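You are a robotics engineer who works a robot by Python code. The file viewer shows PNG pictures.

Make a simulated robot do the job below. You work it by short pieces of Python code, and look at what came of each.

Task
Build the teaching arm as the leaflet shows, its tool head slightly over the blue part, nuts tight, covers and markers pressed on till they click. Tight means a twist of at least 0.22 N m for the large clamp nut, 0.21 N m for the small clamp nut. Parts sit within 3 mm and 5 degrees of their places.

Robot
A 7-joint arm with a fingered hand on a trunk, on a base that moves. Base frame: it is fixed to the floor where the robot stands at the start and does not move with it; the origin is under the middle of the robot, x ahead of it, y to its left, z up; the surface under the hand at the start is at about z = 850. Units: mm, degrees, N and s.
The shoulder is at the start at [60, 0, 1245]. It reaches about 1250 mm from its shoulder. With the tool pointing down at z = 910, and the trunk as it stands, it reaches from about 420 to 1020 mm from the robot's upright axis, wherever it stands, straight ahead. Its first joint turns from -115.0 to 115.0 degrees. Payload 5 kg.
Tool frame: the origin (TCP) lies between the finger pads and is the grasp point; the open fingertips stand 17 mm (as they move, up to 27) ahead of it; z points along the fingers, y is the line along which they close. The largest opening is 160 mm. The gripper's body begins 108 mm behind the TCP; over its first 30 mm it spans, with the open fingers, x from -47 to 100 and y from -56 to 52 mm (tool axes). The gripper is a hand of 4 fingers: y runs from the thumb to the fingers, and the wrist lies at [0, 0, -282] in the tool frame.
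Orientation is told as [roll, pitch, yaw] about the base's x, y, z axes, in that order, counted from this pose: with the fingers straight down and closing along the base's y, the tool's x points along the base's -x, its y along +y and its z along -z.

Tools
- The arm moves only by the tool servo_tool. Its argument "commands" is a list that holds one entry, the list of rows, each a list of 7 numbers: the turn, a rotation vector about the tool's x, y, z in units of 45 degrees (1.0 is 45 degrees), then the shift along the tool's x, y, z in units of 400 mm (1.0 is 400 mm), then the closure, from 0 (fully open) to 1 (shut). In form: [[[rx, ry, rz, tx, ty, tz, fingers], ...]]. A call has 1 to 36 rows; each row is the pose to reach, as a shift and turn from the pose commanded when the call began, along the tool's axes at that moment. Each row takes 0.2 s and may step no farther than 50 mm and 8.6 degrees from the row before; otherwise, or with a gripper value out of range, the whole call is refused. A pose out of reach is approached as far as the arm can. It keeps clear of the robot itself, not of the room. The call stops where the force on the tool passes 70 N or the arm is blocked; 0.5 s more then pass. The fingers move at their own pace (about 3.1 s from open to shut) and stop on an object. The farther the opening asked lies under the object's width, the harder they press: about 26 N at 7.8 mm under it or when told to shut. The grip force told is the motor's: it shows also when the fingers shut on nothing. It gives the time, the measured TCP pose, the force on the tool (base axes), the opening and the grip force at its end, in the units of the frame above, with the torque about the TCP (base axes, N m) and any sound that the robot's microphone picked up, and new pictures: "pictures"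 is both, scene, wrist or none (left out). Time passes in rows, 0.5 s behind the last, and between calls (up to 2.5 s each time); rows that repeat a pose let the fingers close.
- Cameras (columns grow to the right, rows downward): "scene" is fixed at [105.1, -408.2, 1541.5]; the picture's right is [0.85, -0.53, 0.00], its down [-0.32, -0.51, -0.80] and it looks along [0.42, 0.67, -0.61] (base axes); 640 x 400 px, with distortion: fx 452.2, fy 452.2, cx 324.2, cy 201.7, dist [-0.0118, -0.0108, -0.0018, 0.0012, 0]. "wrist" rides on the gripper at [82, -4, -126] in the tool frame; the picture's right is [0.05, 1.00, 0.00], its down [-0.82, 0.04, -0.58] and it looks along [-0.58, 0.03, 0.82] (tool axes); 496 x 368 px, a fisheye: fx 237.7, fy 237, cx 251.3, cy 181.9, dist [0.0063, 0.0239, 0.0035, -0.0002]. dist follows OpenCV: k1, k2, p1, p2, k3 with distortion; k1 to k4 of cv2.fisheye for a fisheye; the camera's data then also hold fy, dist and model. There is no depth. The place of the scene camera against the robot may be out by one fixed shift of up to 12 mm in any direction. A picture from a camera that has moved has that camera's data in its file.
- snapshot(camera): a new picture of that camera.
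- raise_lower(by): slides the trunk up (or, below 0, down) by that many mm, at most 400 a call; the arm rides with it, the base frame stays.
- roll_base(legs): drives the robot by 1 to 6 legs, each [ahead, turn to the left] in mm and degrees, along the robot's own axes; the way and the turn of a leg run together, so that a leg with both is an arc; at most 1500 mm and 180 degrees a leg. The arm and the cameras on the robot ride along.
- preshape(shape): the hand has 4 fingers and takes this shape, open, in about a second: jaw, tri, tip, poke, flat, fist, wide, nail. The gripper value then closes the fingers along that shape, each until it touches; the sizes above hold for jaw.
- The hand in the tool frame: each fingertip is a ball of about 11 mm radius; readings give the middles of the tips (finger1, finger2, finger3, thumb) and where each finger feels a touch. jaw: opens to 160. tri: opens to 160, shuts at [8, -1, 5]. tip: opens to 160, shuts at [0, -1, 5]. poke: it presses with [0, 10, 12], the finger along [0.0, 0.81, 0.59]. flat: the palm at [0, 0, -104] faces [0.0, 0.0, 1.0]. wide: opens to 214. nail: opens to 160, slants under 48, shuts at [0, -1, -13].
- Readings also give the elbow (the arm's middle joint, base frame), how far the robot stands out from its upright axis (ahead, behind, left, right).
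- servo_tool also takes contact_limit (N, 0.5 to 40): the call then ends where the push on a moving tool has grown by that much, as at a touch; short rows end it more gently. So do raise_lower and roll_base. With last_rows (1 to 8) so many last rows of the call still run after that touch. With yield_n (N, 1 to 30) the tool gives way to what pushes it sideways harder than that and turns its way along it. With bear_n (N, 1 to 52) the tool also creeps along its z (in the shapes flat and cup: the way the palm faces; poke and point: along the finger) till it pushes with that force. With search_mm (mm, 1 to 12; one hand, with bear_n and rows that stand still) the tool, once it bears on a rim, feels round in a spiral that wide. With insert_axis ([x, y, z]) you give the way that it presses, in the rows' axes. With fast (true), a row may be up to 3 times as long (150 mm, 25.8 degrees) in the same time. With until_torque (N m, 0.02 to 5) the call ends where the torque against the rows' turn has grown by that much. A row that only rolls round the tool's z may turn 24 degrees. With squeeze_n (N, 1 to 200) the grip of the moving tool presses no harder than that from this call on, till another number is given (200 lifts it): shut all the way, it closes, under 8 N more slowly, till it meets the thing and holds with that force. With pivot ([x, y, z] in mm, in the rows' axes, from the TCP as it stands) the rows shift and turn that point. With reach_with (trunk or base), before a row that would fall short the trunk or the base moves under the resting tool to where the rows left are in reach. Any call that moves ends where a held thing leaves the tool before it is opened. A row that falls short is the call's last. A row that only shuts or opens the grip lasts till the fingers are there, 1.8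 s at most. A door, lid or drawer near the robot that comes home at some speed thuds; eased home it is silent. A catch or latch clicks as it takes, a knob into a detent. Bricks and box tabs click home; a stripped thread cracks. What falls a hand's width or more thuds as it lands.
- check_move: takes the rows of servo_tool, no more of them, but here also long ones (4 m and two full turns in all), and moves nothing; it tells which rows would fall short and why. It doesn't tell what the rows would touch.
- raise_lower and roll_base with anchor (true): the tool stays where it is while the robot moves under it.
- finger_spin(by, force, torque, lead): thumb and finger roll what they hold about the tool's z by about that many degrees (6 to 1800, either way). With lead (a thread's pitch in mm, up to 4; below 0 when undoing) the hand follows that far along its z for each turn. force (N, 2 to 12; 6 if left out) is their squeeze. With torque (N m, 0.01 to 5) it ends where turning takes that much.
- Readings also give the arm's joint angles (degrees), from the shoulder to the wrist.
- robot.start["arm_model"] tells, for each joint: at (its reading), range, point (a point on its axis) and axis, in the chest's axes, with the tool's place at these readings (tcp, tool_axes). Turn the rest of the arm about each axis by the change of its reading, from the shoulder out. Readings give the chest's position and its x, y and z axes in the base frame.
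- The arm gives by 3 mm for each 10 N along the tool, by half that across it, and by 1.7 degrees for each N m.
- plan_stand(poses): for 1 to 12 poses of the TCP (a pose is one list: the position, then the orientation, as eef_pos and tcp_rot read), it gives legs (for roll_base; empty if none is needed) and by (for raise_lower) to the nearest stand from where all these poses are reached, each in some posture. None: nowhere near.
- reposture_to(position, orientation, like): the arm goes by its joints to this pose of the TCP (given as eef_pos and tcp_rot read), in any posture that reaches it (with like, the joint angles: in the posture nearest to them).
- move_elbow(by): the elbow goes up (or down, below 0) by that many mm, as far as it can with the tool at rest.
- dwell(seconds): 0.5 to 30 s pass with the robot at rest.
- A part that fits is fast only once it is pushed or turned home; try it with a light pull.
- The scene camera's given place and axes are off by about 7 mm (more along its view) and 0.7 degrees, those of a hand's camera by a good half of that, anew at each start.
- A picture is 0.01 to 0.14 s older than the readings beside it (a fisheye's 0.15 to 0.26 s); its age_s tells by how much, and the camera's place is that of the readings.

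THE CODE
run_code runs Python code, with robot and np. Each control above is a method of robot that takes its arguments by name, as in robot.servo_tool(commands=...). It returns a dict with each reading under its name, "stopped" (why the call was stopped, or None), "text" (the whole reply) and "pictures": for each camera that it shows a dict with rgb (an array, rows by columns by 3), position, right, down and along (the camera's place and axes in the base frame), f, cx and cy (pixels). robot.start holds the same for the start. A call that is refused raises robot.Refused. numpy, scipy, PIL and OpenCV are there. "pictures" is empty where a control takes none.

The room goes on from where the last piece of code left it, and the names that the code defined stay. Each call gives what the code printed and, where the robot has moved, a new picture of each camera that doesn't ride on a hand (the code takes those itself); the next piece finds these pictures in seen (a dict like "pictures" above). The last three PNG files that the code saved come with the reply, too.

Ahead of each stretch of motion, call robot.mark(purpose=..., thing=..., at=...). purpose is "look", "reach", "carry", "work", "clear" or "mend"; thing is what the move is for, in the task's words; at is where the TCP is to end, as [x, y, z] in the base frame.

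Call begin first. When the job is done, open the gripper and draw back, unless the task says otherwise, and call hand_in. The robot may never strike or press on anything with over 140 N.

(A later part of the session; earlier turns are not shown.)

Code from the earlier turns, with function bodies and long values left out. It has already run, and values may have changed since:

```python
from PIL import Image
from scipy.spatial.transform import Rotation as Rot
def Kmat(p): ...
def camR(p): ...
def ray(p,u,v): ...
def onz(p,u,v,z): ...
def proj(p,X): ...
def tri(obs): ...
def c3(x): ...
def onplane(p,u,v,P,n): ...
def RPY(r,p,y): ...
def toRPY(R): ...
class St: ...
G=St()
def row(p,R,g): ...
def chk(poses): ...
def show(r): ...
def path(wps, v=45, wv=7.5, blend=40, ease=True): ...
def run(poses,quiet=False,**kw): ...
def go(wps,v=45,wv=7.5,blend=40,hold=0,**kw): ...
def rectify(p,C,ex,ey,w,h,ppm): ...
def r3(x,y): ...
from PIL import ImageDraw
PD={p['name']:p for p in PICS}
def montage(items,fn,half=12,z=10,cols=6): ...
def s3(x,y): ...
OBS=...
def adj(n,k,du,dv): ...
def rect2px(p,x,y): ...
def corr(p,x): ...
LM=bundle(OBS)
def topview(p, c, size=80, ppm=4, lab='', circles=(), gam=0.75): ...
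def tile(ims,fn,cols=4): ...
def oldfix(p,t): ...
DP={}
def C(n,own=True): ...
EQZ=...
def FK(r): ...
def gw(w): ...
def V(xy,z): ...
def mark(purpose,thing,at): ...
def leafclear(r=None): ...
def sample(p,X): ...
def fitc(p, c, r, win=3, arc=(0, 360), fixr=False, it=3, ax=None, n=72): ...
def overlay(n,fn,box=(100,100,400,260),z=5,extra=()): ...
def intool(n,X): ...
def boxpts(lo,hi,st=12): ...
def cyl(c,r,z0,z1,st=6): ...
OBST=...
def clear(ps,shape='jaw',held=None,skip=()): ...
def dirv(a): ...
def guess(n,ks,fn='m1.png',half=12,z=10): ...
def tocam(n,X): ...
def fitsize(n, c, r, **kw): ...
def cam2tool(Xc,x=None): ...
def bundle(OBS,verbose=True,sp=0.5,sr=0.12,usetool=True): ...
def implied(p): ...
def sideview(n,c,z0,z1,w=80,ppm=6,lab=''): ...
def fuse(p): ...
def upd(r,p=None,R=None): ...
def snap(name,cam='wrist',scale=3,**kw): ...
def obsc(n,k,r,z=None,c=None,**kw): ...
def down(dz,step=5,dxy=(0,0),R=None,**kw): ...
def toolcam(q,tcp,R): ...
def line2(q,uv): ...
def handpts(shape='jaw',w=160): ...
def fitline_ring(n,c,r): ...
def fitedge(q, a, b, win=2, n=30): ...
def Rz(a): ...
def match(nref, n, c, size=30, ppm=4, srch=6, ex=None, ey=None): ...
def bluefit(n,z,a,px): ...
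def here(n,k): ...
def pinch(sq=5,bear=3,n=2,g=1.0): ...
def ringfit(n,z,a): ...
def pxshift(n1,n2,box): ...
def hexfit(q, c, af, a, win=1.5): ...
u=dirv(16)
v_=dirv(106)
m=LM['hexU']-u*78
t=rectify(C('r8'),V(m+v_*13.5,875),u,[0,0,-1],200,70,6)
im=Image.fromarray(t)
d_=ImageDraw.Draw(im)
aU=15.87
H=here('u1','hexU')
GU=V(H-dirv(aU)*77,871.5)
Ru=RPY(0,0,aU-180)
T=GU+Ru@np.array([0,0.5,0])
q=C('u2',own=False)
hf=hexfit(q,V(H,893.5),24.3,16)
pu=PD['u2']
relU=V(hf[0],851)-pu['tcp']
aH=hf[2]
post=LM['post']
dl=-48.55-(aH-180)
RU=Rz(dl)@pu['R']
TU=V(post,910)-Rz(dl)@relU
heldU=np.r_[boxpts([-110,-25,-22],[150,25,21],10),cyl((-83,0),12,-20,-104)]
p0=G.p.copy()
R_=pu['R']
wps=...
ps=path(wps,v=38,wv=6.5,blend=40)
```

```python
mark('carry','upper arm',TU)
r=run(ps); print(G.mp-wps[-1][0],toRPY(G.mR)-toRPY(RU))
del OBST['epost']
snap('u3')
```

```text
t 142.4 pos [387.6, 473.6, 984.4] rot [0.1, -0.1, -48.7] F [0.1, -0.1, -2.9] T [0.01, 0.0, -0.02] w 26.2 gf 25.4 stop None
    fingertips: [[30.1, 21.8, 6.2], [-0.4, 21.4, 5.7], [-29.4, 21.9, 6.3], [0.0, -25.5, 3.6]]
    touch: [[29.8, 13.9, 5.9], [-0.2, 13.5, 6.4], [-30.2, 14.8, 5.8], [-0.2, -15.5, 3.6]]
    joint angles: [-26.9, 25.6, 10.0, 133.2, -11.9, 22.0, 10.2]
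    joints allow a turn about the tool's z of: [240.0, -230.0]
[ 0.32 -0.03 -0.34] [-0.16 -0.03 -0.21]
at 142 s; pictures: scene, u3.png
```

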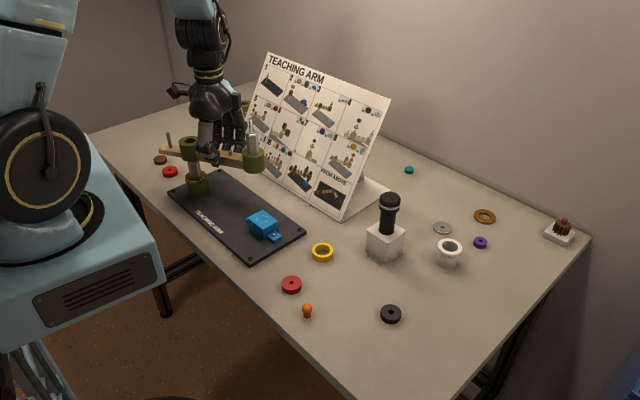

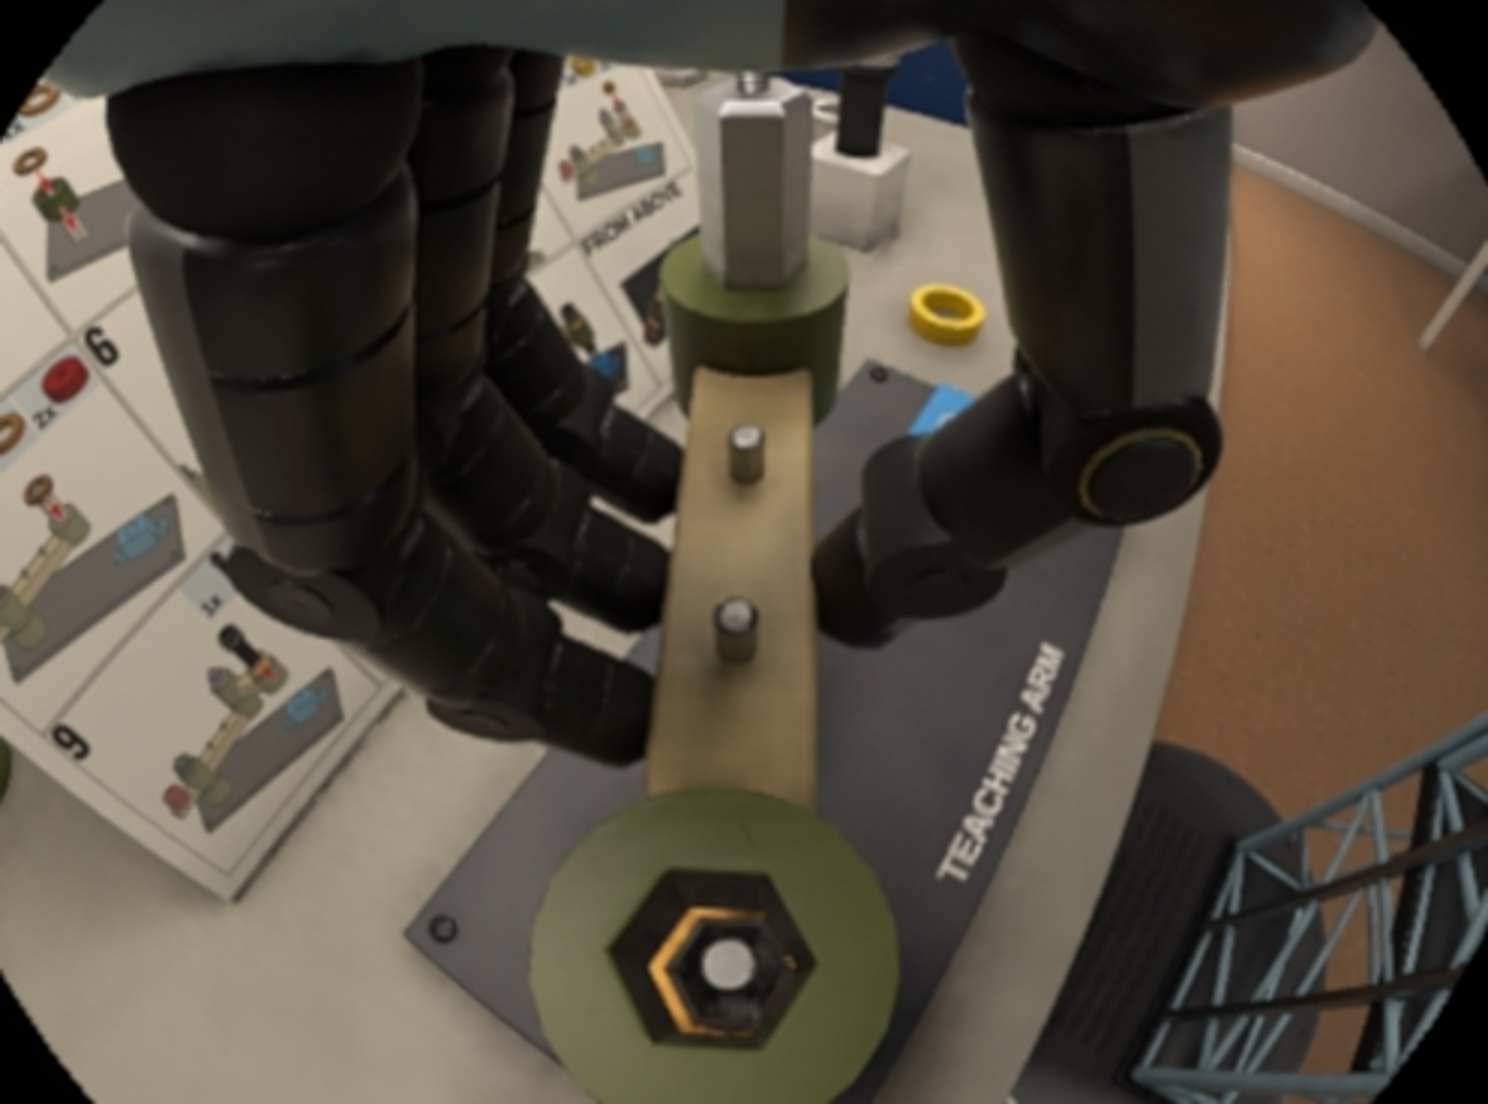

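```python
q=C('u3',own=False); zt=G.mp[2]+22.3
st=fitc(q,onz(q,*r3(728,964),post[2]),4.2,win=0.8); print('stud',st)
hub=fitc(q,onz(q,*r3(714,960),zt),24.7,arc=(-170,80)); print('hub',hub)
ht=hexfit(q,hub[0],24.1,-48.55,win=1.0); print('top',ht)
tile([topview(q,V(st[0],z),size=50,ppm=12,gam=0.45,circles=(13.9,)) for z in (zt,zt-42.3,953)],'t1.png')
u=dirv(-48.55); v_=dirv(41.45); m=V(hub[0],zt-20)+u*80
e1=fitedge(q,m-u*50+v_*14.7,m+u*45+v_*14.7,win=2); e2=fitedge(q,m-u*50-v_*14.7,m+u*45-v_*14.7,win=2); print((e1[0]-m)@v_,(e2[0]-m)@v_,e1[1],e2[1])
print('pins',fitc(q,onz(q,*r3(736,614),zt-8.1),3,win=0.7),fitc(q,onz(q,*r3(746,436),zt-8.1),3,win=0.7))
```

```text
stud (array([335.74, 529.85, 984.68]), 4.12, 0.0)
hub (array([ 336.88,  531.29, 1006.32]), 24.69, 0.09)
top (array([ 337.08,  531.51, 1006.32]), np.float64(24.41), np.float64(-48.13), array([-0.5, -0.1, -0. ,  0.6,  0.8,  0. ]))
14.595601680589665 -14.61451755407477 -48.43143135914318 -47.80629250738118
pins (array([375.44, 487.7 , 998.22]), 2.72, 0.11) (array([404.69, 454.63, 998.22]), 2.79, 0.13)
at 142 s; pictures: t1.png
```

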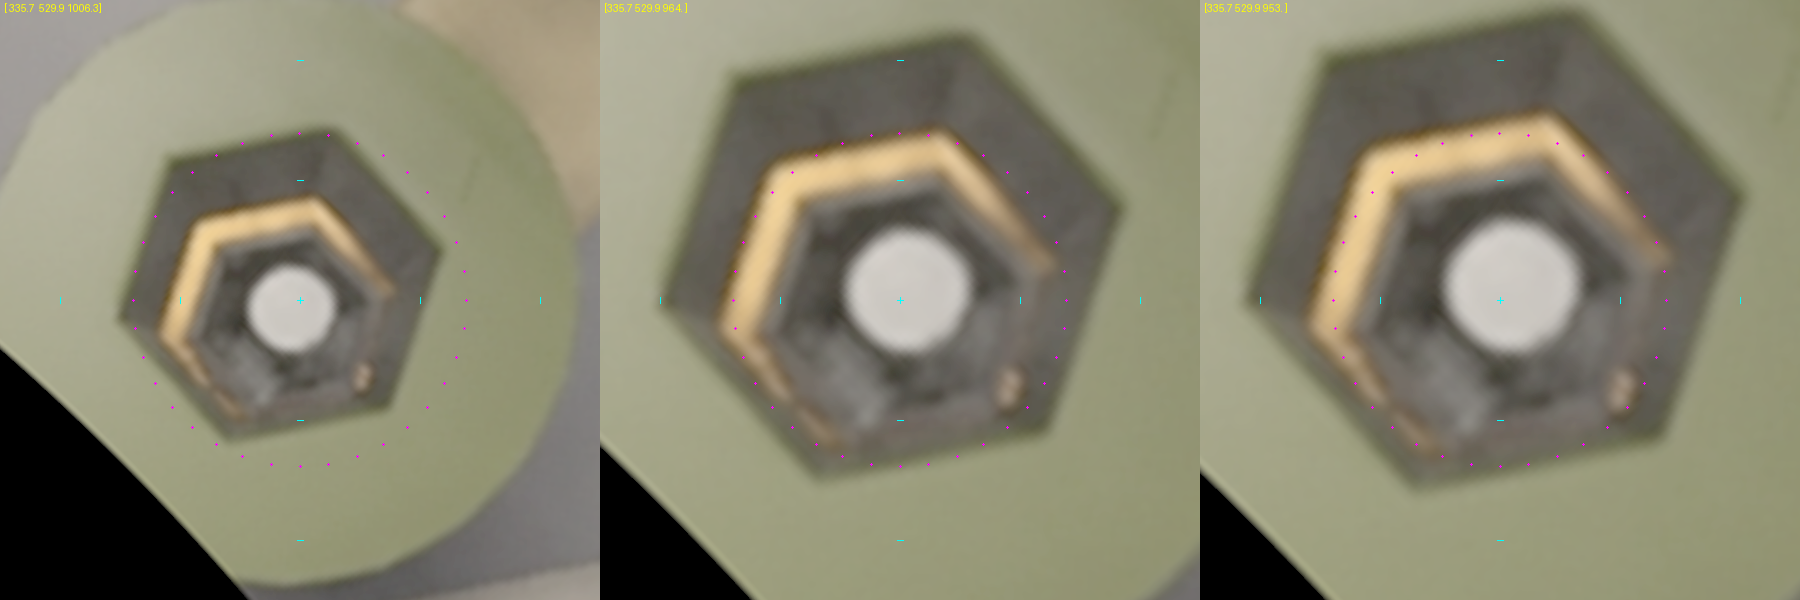

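```python
r=down(58,step=4,dxy=(-0.9,-1.1),R=G.R,contact_limit=8); print(G.mp)
snap('u4')
```

```text
t 144.7 pos [388.2, 471.7, 957.8] rot [-0.1, 0.3, -48.5] F [3.2, -2.1, 0.9] T [0.14, 0.09, -0.02] w 26.2 gf 25.9 stop stopped in row 9: the force on the tool changed by as much as was asked; the commanded pose now lies on the row's line, as far along as the tool got
    fingertips: [[30.1, 21.8, 6.2], [-0.4, 21.4, 5.7], [-29.4, 21.9, 6.3], [0.0, -25.5, 3.6]]
    touch: [[30.3, 14.1, 6.1], [0.5, 14.4, 5.8], [-29.3, 13.4, 6.5], [-0.4, -15.2, 3.7]]
    joint angles: [-27.7, 28.8, 8.8, 133.3, -12.9, 18.7, 10.8]
    joints allow a turn about the tool's z of: [240.0, -240.0]
    stopped in row 9: the force on the tool changed by as much as was asked; the commanded pose now lies on the row's line, as far along as the tool got
[388.43 471.34 957.33]
at 145 s; pictures: scene, u4.png
```

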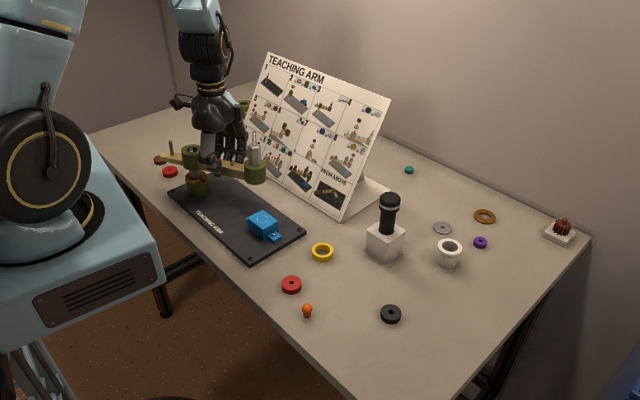

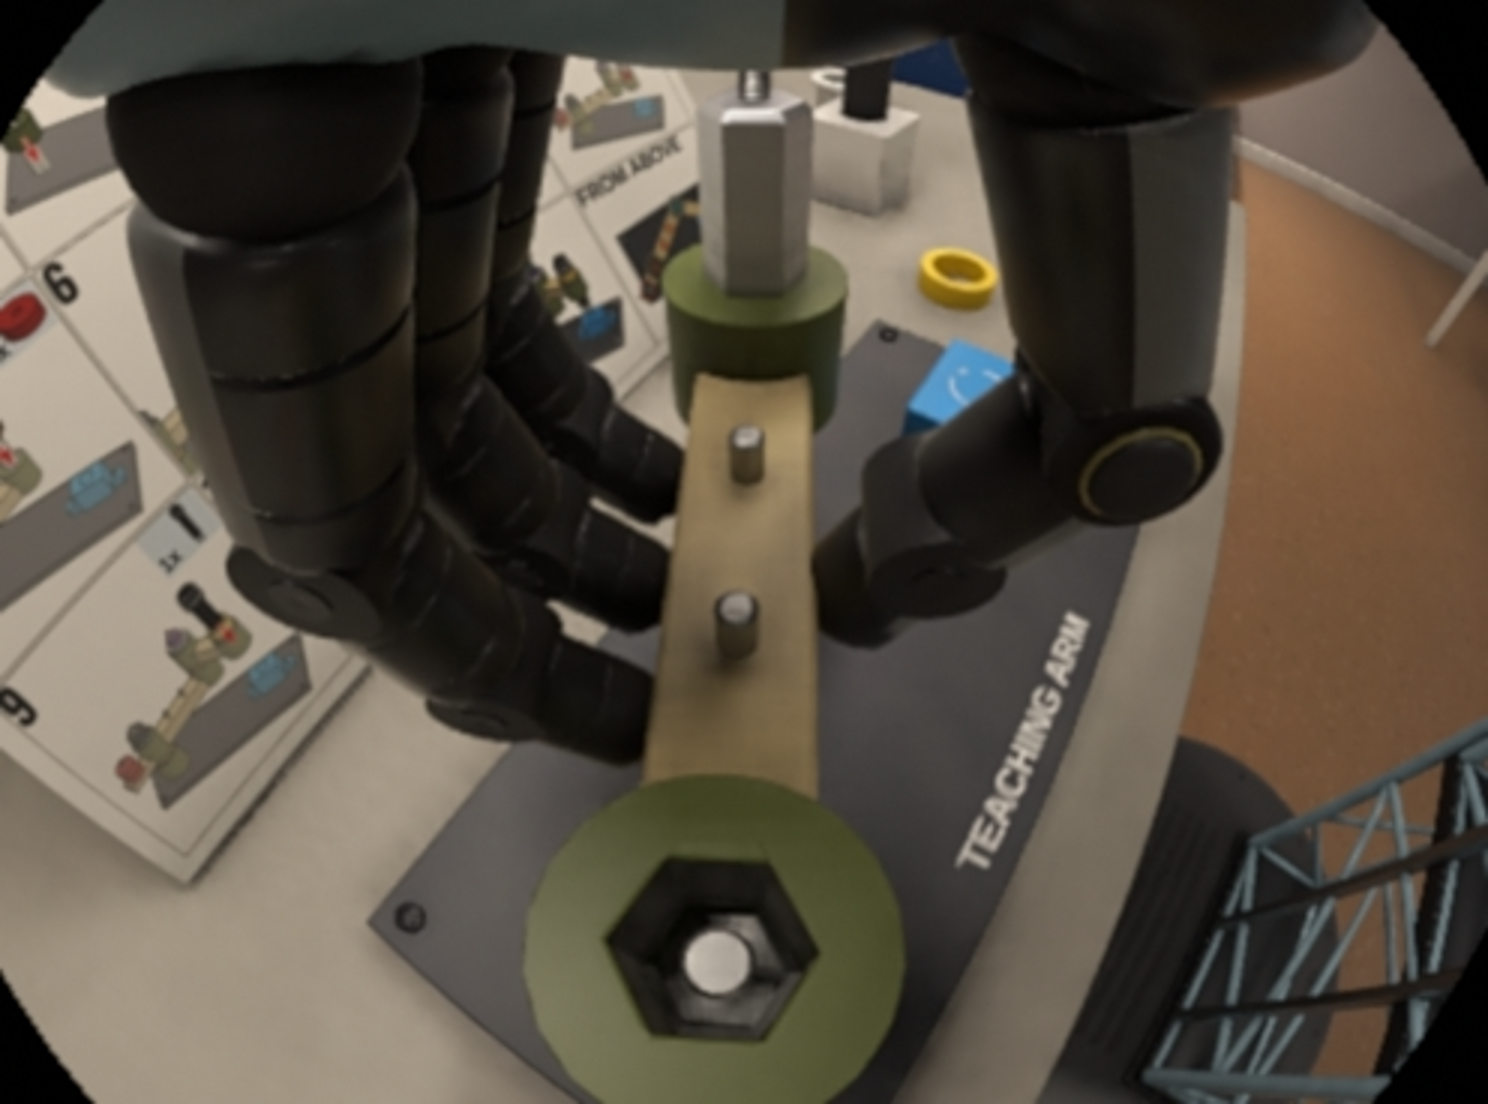

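```python
def ufit(n,px):
    q=C(n,own=False); p=PD[n]; a=toRPY(p['R'])[2]
    c=fitsize(n,onz(q,*px,p['tcp'][2]+23),24.7,arc=(a-115,a+115)); return c,intool(n,c)
for n,px in(('u2',r3(724,958)),('u3',r3(714,960)),('u4',r3(714,950))): print(n,ufit(n,px))
print(pxshift('u3','u4',(215,265,275,335)),pxshift('u2','u3',(215,265,275,335)))
q=C('u4',own=False); st=fitc(q,onz(q,*r3(717,962),post[2]),4.2,win=0.8); print('stud',st)
c,_=ufit('u4',r3(714,950)); print(hexfit(q,c,24.1,-48.55,win=1.0))
tile([topview(q,V(st[0],z),size=50,ppm=12,gam=0.4,circles=(13.9,)) for z in (c[2],953)],'t1.png')
```

```text
u2 (array([649.22, -70.85, 893.98]), array([ 77.06,  -0.91, -22.84]))
u3 (array([ 336.9 ,  531.27, 1006.29]), array([ 76.79,   0.36, -22.42]))
u4 (array([337.77, 528.68, 983.61]), array([ 75.88,   0.32, -25.63]))
[-0.47 -2.3 ] [-2.05  1.99]
stud (array([336.32, 529.58, 984.68]), 4.05, 0.01)
(array([338.07, 528.81, 983.61]), np.float64(24.4), np.float64(-48.26), array([ 0.6, -1.1,  0.5, -0.4,  1. , -0.1]))
at 145 s; pictures: t1.png
```

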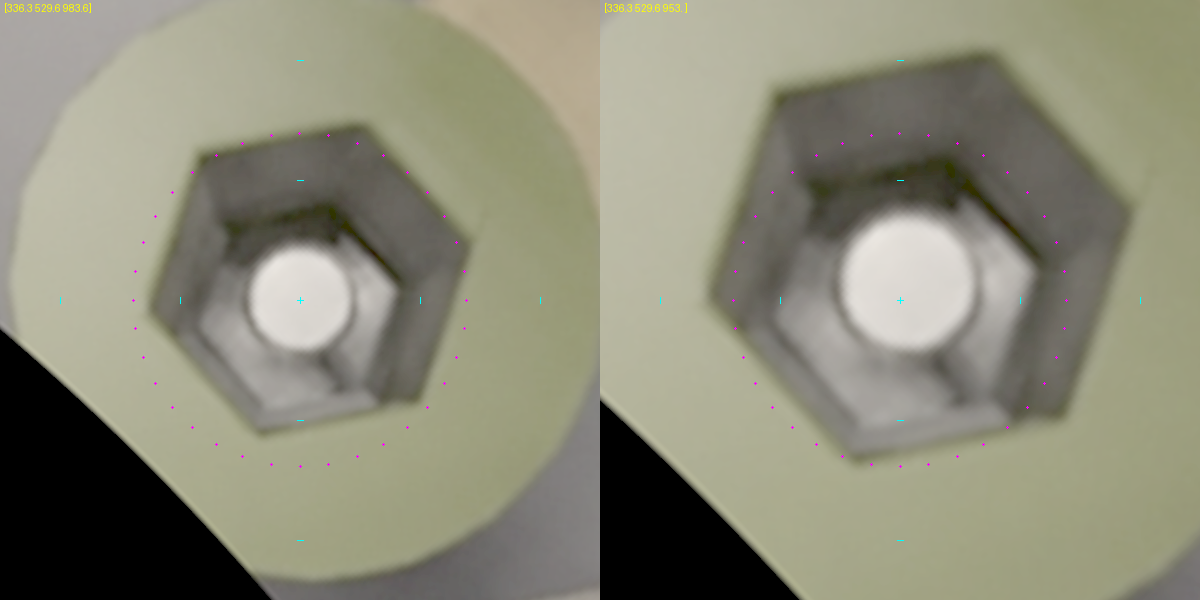

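```python
def about(p,R,c,axis,ang):
    Q=Rot.from_rotvec(np.array(axis,float)*np.radians(ang)).as_matrix(); return np.array(c)+Q@(p-np.array(c)),Q@R
pv=V(st[0],947)
# the elbow end has to rise
p1,R1=about(G.p,G.R,pv,dirv(41.45),-2.2); print(p1-G.p)
p1=p1+dirv(-42)*0.3
r=run([((G.p+p1)/2,about(G.p,G.R,pv,dirv(41.45),-1.1)[1],1.),(p1,R1,1.),(p1,R1,1.),(p1,R1,1.)]); print(G.mp-p1)
snap('u5',scale=0)
q=C('u5',own=False); st=fitc(q,onz(q,*r3(717,975),post[2]),4.2,win=2); print('stud',st)
c,t_=ufit('u5',r3(714,950)); print(c,t_,c-st[0])
```

```text
[-0.31  0.35  2.96]
t 145.6 pos [387.8, 473.1, 961.5] rot [0.2, -2.0, -48.7] F [0.8, -0.2, -2.4] T [-0.01, -0.01, 0.01] w 25.9 gf 25.9 stop None
    mean force: [1.03, -0.12, -2.71]
    fingertips: [[30.1, 21.8, 6.2], [-0.4, 21.4, 5.7], [-29.4, 21.9, 6.3], [0.9, -24.5, 4.0]]
    touch: [[30.2, 13.6, 5.8], [0.2, 13.7, 5.8], [-30.2, 13.7, 5.4], [0.4, -15.6, 3.6]]
    joint angles: [-32.0, 28.2, 5.5, 133.5, -14.6, 18.7, 14.0]
    joints allow a turn about the tool's z of: [240.0, -240.0]
[ 0.5   0.64 -0.04]
stud (array([336.59, 530.33, 984.68]), 4.09, 0.01)
[336.62 530.61 982.13] [ 75.92   0.16 -24.48] [ 0.03  0.28 -2.54]
at 146 s; pictures: scene
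```

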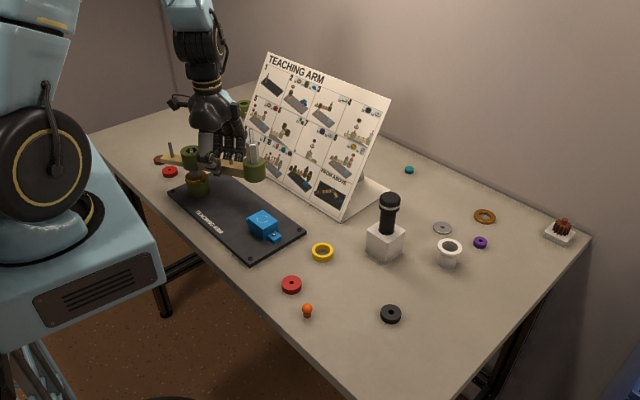

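```python
r=down(34,step=2.5,dxy=(0.4,-0.2),R=G.R,contact_limit=6); print(G.mp)
snap('u6')
q=C('u6',own=False); st=fitc(q,onz(q,*r3(717,975),post[2]),4.2,win=2); print('stud',st)
c,t_=ufit('u6',r3(714,950)); print(c,t_,c-st[0])
```

```text
t 149.1 pos [387.6, 473.2, 929.8] rot [0.2, -2.0, -48.7] F [0.3, -1.3, -0.1] T [0.07, 0.06, 0.02] w 25.4 gf 25.7 stop stopped in row 14: the force on the tool changed by as much as was asked; the commanded pose now lies on the row's line, as far along as the tool got
    fingertips: [[30.1, 21.8, 6.2], [-0.4, 21.4, 5.7], [-29.4, 21.9, 6.3], [0.9, -24.5, 4.0]]
    touch: [[29.8, 13.6, 5.9], [-0.9, 13.6, 5.8], [-29.9, 14.0, 6.5], [-0.4, -16.0, 4.1]]
    joint angles: [-33.4, 31.9, 3.9, 133.3, -15.6, 15.1, 15.0]
    joints allow a turn about the tool's z of: [240.0, -240.0]
    stopped in row 14: the force on the tool changed by as much as was asked; the commanded pose now lies on the row's line, as far along as the tool got
[388.04 472.79 930.07]
stud (array([333.71, 535.03, 984.68]), 3.82, 0.3)
[336.68 529.87 953.06] [ 75.88  -0.54 -25.36] [  2.97  -5.16 -31.62]
at 149 s; pictures: scene, u6.png
```

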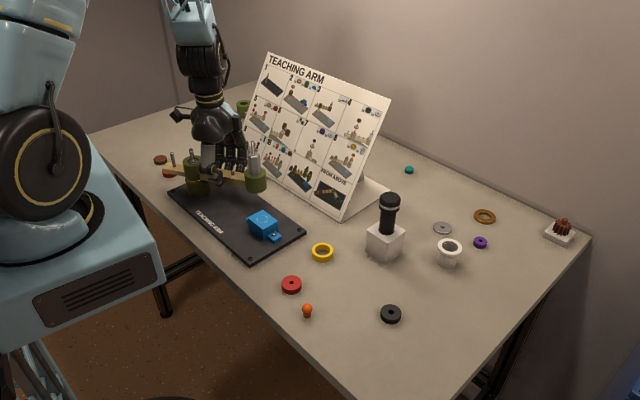

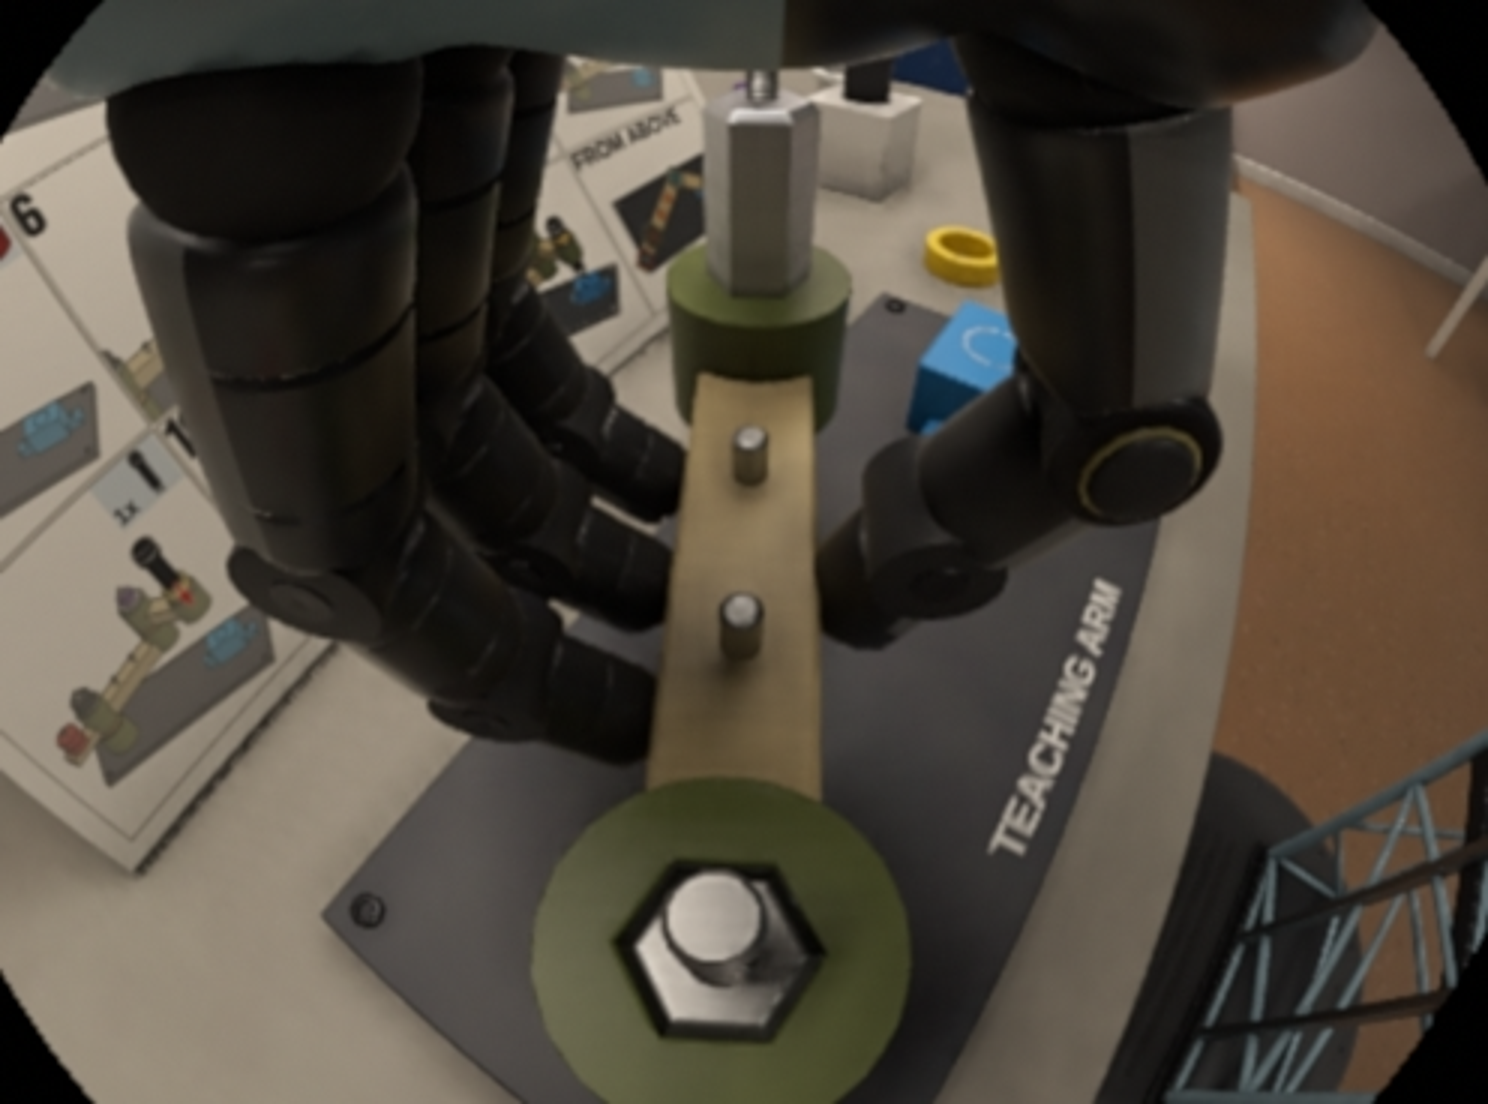

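```python
aL=-48.55; EP=V(post+dirv(aL)*160,1034); TP=V(post-dirv(aL)*56,961.4)
OBST['post']=np.r_[cyl(post,6,950,985),cyl(post,27,866,953)]
OBST['link']=np.r_[boxpts([25,-15,910],[135,15,933],8)@Rz(aL).T+V(post,0),boxpts([-72,-15,910],[-25,15,922],8)@Rz(aL).T+V(post,0),cyl(TP,3,920,962)]
OBST['epost']=np.r_[cyl(EP,25,910,953),cyl(EP,13,953,1003),cyl(EP,5,1003,1034)]
OBST['fore']=np.r_[cyl(LM['fhex'],25,851,895),cyl([636,778],27,851,895)]; OBST['or1']=cyl(LM['or1'],10,851,881)
p0=G.p.copy(); P=LM['washL']; Rw=RPY(0,0,0)
mark('clear','upper arm',V(p0,1030))
run([(p0,G.R,gw(50))],quiet=True)
wps=[(V(p0,1035),RPY(0,0,-48.6),gw(70)),([400,700,1040],RPY(0,0,-20),gw(110)),(V(P,990)+[-10,0,0],Rw,gw(130)),(V(P,915),Rw,gw(150))]
ps=path(wps,blend=50); print(len(ps),clear(ps[2:]),clear([(V(P,915),Rw,0),(V(P,852),Rw,gw(48))],'nail'))
mark('reach','washer',V(P,852))
r=run(ps); print(G.mp-wps[-1][0])
r=robot.preshape(shape='nail'); upd(r); G.g=0.
snap('w1')
```

```text
14 {'leaflet': 27, 'post': 37, 'link': 76, 'epost': 65, 'fore': 60, 'or1': 71} {'leaflet': 22, 'fore': 59, 'or1': 24}
t 153.7 pos [489.2, 807.1, 913.0] rot [-0.3, 0.0, -0.1] F [-0.2, 0.2, 0.3] T [0.02, 0.0, 0.0] w 107.4 gf 0.1 stop None
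    fingertips: [[30.1, 66.7, 6.2], [0.4, 67.3, 6.0], [-30.0, 67.2, 7.3], [-0.3, -69.0, 4.0]]
    joint angles: [-37.2, 56.3, 20.0, 82.2, -23.7, 45.8, -19.7]
    joints allow a turn about the tool's z of: [240.0, -170.0]
[ 0.17 -0.54 -2.24]
at 155 s; pictures: scene, w1.png
```

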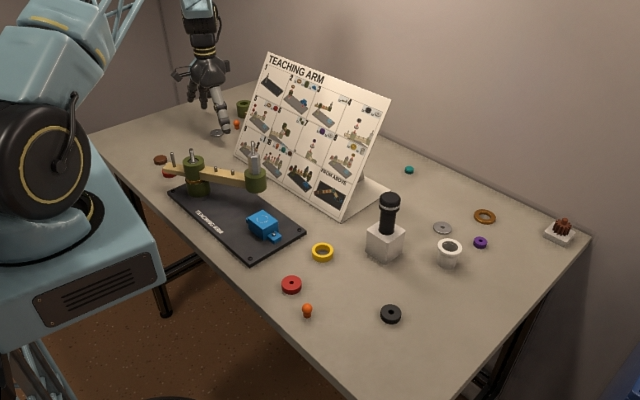

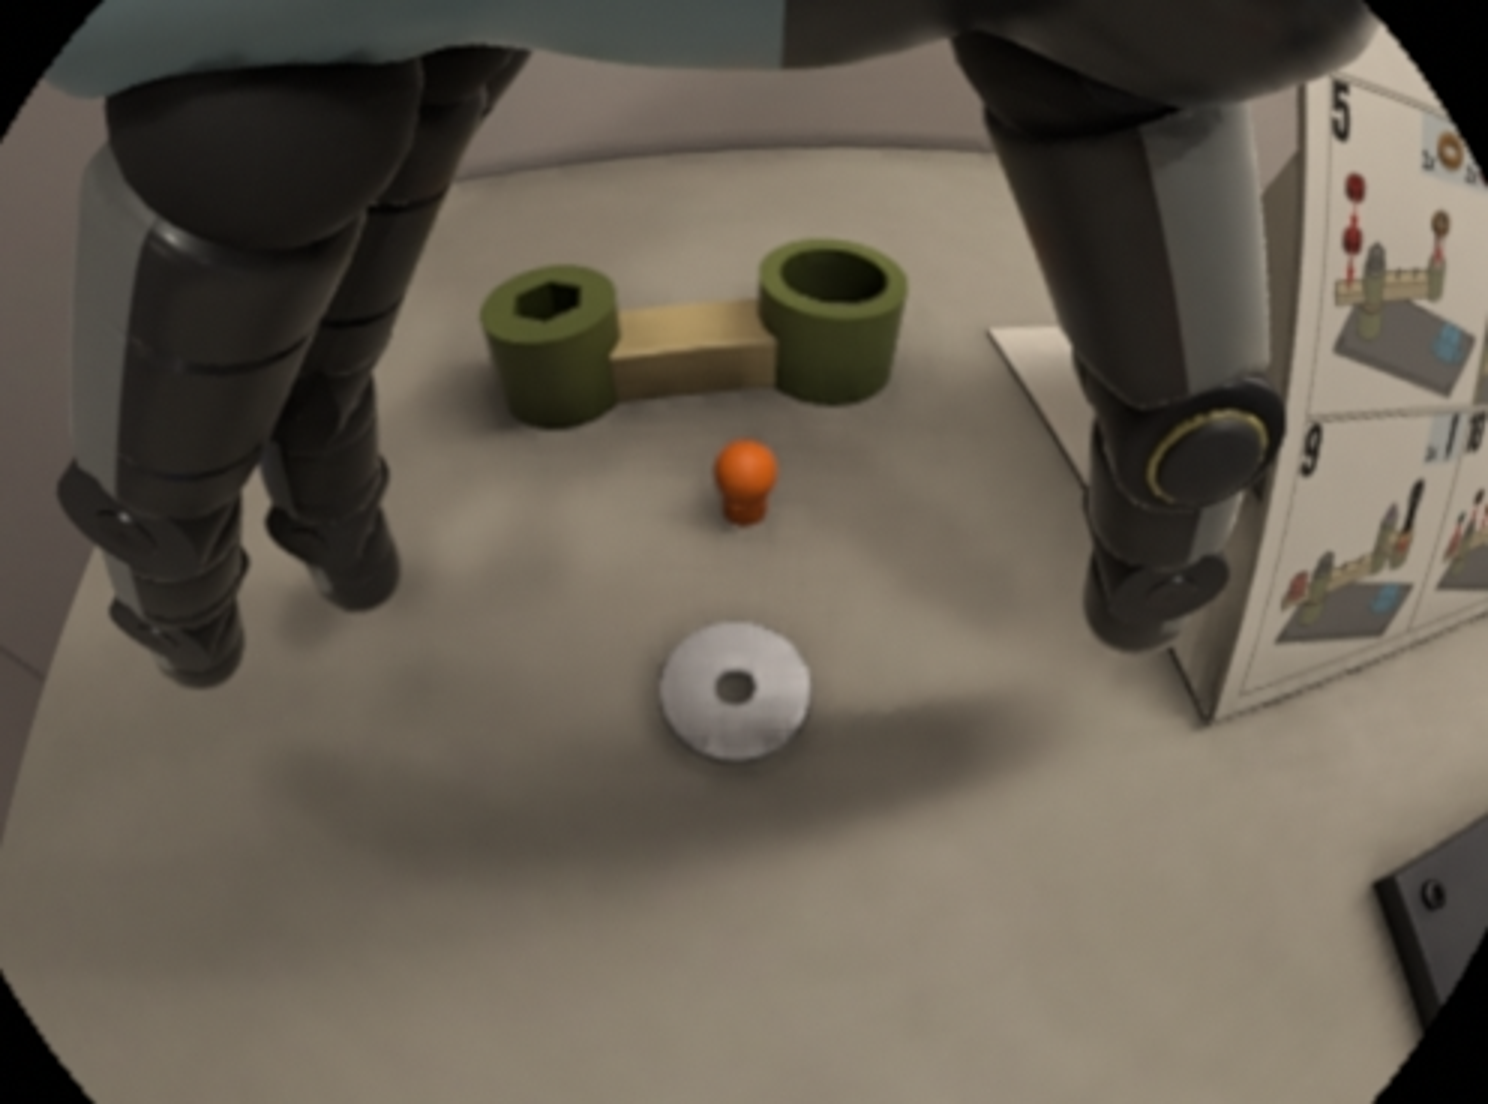

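```python
print(obsc('w1','washL',20.8,win=2.5,arc=(-100,100)),fitc(C('w1'),LM['washL'],5.5,win=1.5),obsc('w1','fround',19.3,c=onz(C('w1'),*r3(834,276),893.5),win=2),hexfit(C('w1'),onz(C('w1'),*r3(549,300),893.5),24.2,100.5))
OBS['w1']['fhex']=tuple(proj(C('w1'),hexfit(C('w1'),onz(C('w1'),*r3(549,300),893.5),24.2,100.5)[0])[0]); OBS['w1']['or1']=r3(746,471); OBS['w1']['sc2']=r3(1433,893)
EQZ+= [('fhex','hexU'),('fround','hexU')]
LM.update(bundle(OBS,verbose=['post','washL','fhex','fround','or1'],sp=0.4,sr=0.05))
def nailpick(P,R,w,sq=9,yo=1.5,z0=864,lift=True,name=None):
    T=V(P,z0)+R@np.array([0,yo,0]); p0=G.p.copy(); n=max(4,int(np.ceil((160*(1-G.g)-w)/52/0.2)))
    run([(p0+(T-p0)*t,R,gw(w)) for t in (0.5-0.5*np.cos(np.pi*np.linspace(0,1,n+1)[1:]))],quiet=True)
    r=down(z0-847,step=2.2,dxy=(T-G.p)[:2],R=R,contact_limit=3,quiet=True); print('touch',G.mp,r['stopped'] is not None)
    r=run([(G.p.copy(),G.R.copy(),G.g)]*2,bear_n=3.5)
    r=pinch(sq,3,n=3)
    if lift and r['grip_width']>w-25:
        p0=G.p.copy(); r=run([(p0+[0,0,z],R,1.0) for z in (0.5,1,1.6,2.4,3.4,4.6,6.5,9,13,18)])
    return r
P=here('w1','washL')
r=nailpick(P,Rw,47,sq=9)
snap('w2')
```

```text
(array([490.46, 807.58, 855.9 ]), 20.42, 0.12) (array([490.29, 807.66, 855.9 ]), 5.35, 0.1) (array([636.72, 779.21, 893.5 ]), 19.48, 0.17) (array([615.21, 881.13, 893.5 ]), np.float64(22.84), np.float64(102.54), array([-1.6,  0.1,  1.9, -0.3,  5.3,  0.8]))
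cost 88.92043417250302 wrist [ 1.33 -2.73  2.57 -0.05 -0.01 -0.22] [0.25 0.74 0.87 0.05 0.03 0.03]
scene [ 8.32  5.46  3.39 -0.1   0.14 -0.77] [1.29 1.55 1.18 0.07 0.06 0.06]
old [-0.42  0.76  0.01] [0.52 0.64 0.04]
tool [array([  1.68,   4.32, -10.04])]
washL [490.23 807.34 855.83] [0.41 0.38 1.12] {'S1': 0.2, 'B1': 0.3, 'L2': 0.3, 'B2': 0.1, 'r17': 0.2, 'w1': 0.1}
or1 [556.83 807.46 870.11] [0.48 0.39 1.14] {'S1': 0.2, 'B1': 0.2, 'B2': 0.1, 'r17': 0.2, 'w1': 0.1}
post [335.86 529.87 984.6 ] [0.29 0.29 1.12] {'S1': 0.3, 'B1': 0.3, 'B2': 0.5, 'p1': 0.2, 'p2': 0.2, 'p3': 0.2, 'r17': 0.3}
fhex [616.66 881.63 892.78] [0.59 0.46 1.18] {'S1': 0.2, 'B1': 0.2, 'B2': 0.1, 'w1': 0.1}
fround [637.62 778.98 893.03] [0.63 0.42 1.19] {'B1': 0.1, 'B2': 0.1, 'w1': 0.1}
touch [491.68 808.18 848.56] True
t 160.7 pos [491.7, 809.1, 849.4] rot [0.2, 0.3, -0.2] F [-0.5, -0.9, 2.3] T [0.03, -0.01, 0.03] w 47.8 gf 0.0 stop None
    mean force: [-0.49, -0.92, 2.27]
    fingertips: [[30.2, 122.2, -11.8], [-0.1, 32.8, -12.6], [-29.5, 125.0, -14.8], [0.5, -36.0, -13.7]]
    touch: [-, [-3.0, 28.8, -1.6], -, [-0.7, -35.3, -1.1]]
    joint angles: [-37.9, 61.7, 18.8, 80.5, -24.5, 41.9, -19.5]
    joints allow a turn about the tool's z of: [240.0, -170.0]
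t 161.8 pos [491.7, 809.3, 849.1] rot [0.1, 0.3, -0.2] F [0.4, 0.2, 2.7] T [0.07, 0.0, -0.01] w 33.7 gf 4.9 stop None
    mean force: [0.07, -0.22, 2.97]
    fingertips: [[29.8, 119.9, -10.6], [-1.0, 25.9, -12.6], [-29.6, 123.3, -13.8], [0.0, -31.3, -13.6]]
    touch: [[30.0, 119.9, -0.5], [0.3, 18.6, -6.7], -, [-0.4, -24.1, -6.0]]
    joint angles: [-38.0, 61.7, 18.8, 80.3, -24.5, 42.1, -19.5]
    joints allow a turn about the tool's z of: [240.0, -170.0]
t 164.2 pos [491.6, 807.9, 865.5] rot [-0.1, 0.0, -0.1] F [-0.3, 1.3, 0.8] T [0.0, 0.03, 0.01] w 28.4 gf 8.8 stop None
    fingertips: [[29.9, 103.3, 2.3], [0.5, 25.7, -10.5], [-30.1, 99.4, 2.9], [-0.5, -29.1, -13.2]]
    touch: [-, [1.7, 18.0, -1.4], -, [-2.6, -20.4, -2.5]]
    joint angles: [-38.0, 60.1, 18.8, 81.2, -24.4, 42.6, -19.2]
    joints allow a turn about the tool's z of: [240.0, -170.0]
at 164 s; pictures: scene, w2.png
```

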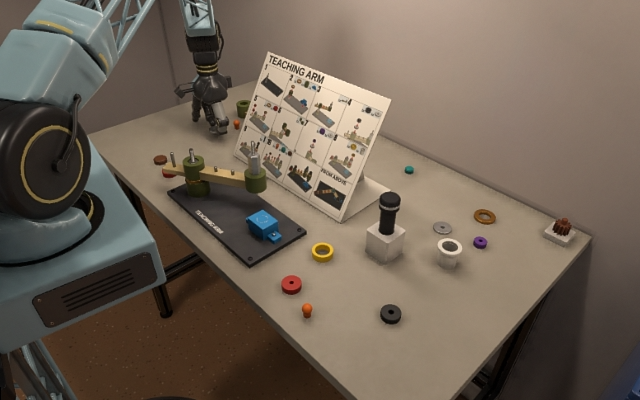

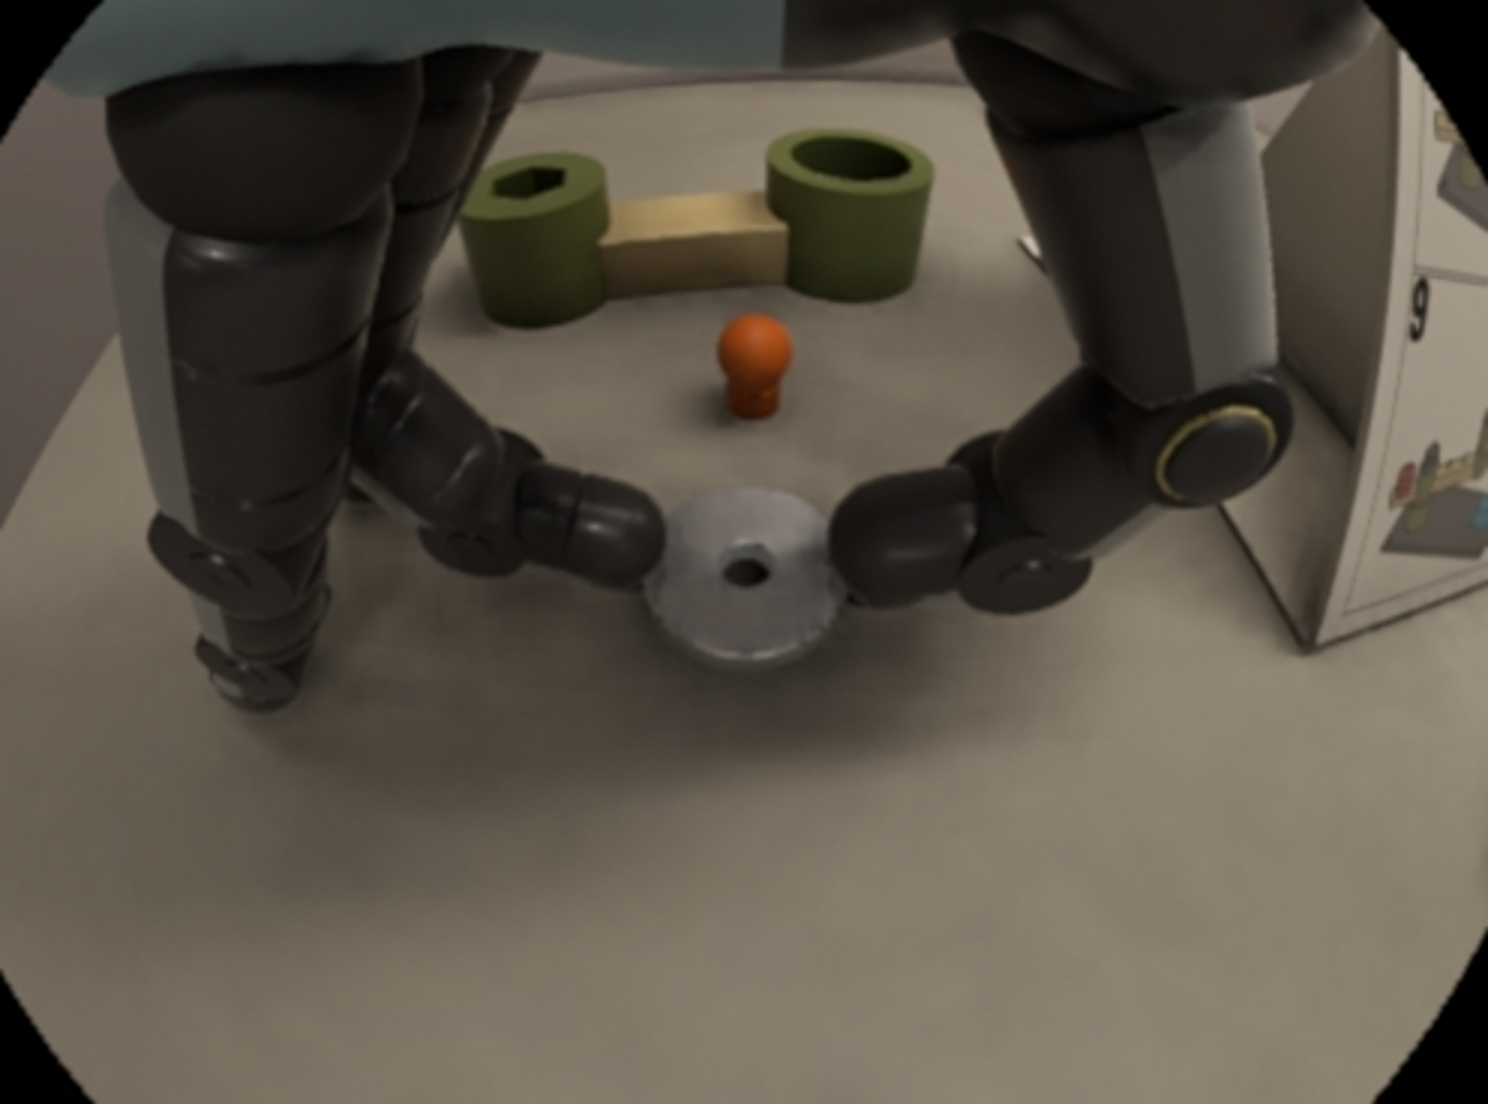

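```python
q=C('w2',own=False); c0=onz(q,*r3(747,568),G.mp[2]+3)
for z in (1,3,5):
    c=onz(q,*r3(747,568),G.mp[2]+z); a=fitc(q,c,20.5,arc=(-55,55),fixr=True); b=fitc(q,c-[0,0,5],20.5,arc=(125,235),fixr=True,win=1); h=fitc(q,c,5.5,arc=(100,260),fixr=True,win=1)
    print(z,intool('w2',a[0]),intool('w2',b[0]),intool('w2',h[0]))
overlay('w2','o1.png',box=(195,135,300,215),z=10,extra=[(c0,20.5),(c0,5.5),(c0-[0,0,5],5.5),(c0-[0,0,5],20.5)])
```

```text
1 [-2.34 -1.03 -1.  ] [-2.64 -0.74  4.  ] [-1.67 -0.6  -1.  ]
3 [-0.61 -0.93 -3.  ] [ 0.69 -0.65  2.  ] [-0.39 -0.61 -3.  ]
5 [ 1.13 -0.76 -5.  ] [ 1.62 -0.68 -0.  ] [ 0.89 -0.61 -5.  ]
at 164 s; pictures: o1.png
```

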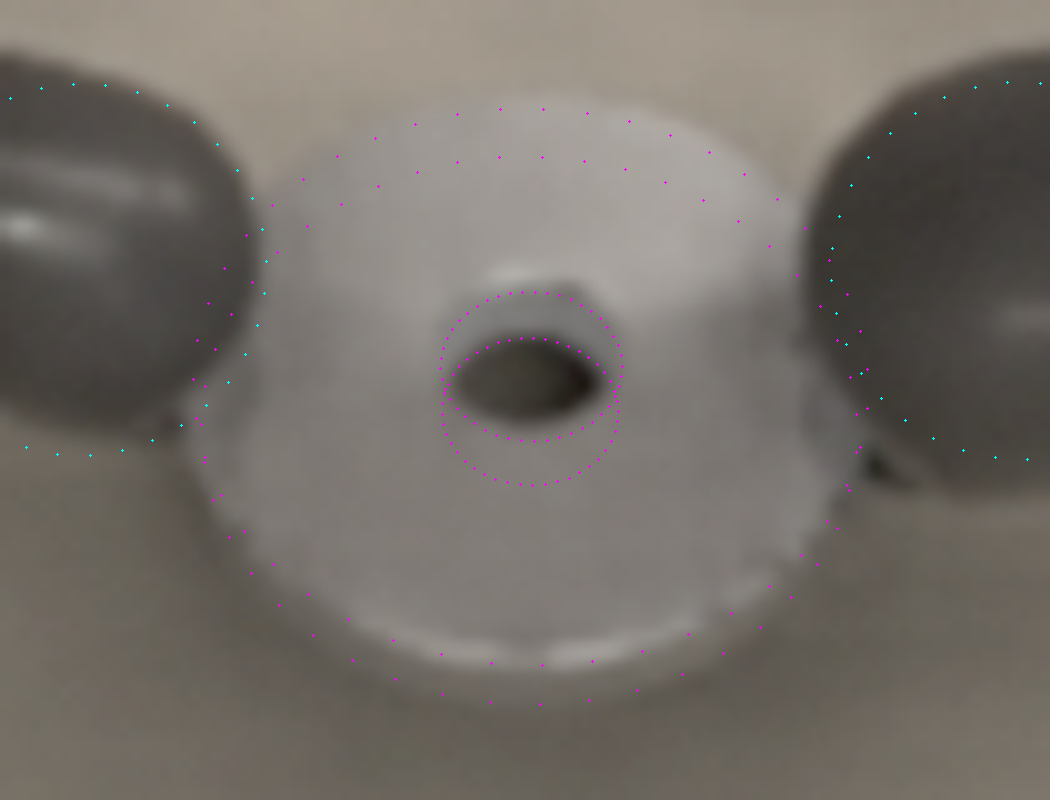

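```python
Rk=RPY(0,0,-48.5); offw=np.array([0.2,-0.65,0]); T=V(post,990.5)-Rk@offw; p0=G.p.copy()
wps=[(V(p0,940)+[-8,0,0],Rw,1.),([400,700,1030],RPY(0,0,-20),1.),(V(T,1030),Rk,1.),(T,Rk,1.)]
ps=path(wps,v=35,blend=30); print(len(ps),clear([(a,b,gw(41)) for a,b,c in ps[:-2]],'nail'))
mark('carry','washer',V(post,954))
r=run(ps); print(G.mp-T)
snap('w3')
```

```text
15 {'leaflet': 52, 'post': 26, 'link': 53, 'epost': 111, 'fore': 60, 'or1': 23}
t 167.7 pos [337.6, 529.4, 990.1] rot [0.0, -0.2, -48.3] F [-0.1, -0.1, 0.1] T [-0.03, 0.02, 0.01] w 28.2 gf 8.8 stop None
    fingertips: [[30.0, 100.7, 3.0], [0.6, 24.4, -11.4], [-30.1, 97.3, 3.8], [-0.5, -29.1, -13.2]]
    touch: [-, [1.2, 18.2, -1.4], -, [-1.0, -20.8, -2.6]]
    joint angles: [-36.8, 25.0, 9.6, 132.6, -10.8, 23.1, 18.3]
    joints allow a turn about the tool's z of: [220.0, -240.0]
[ 0.81 -0.61 -0.32]
at 168 s; pictures: scene, w3.png
```

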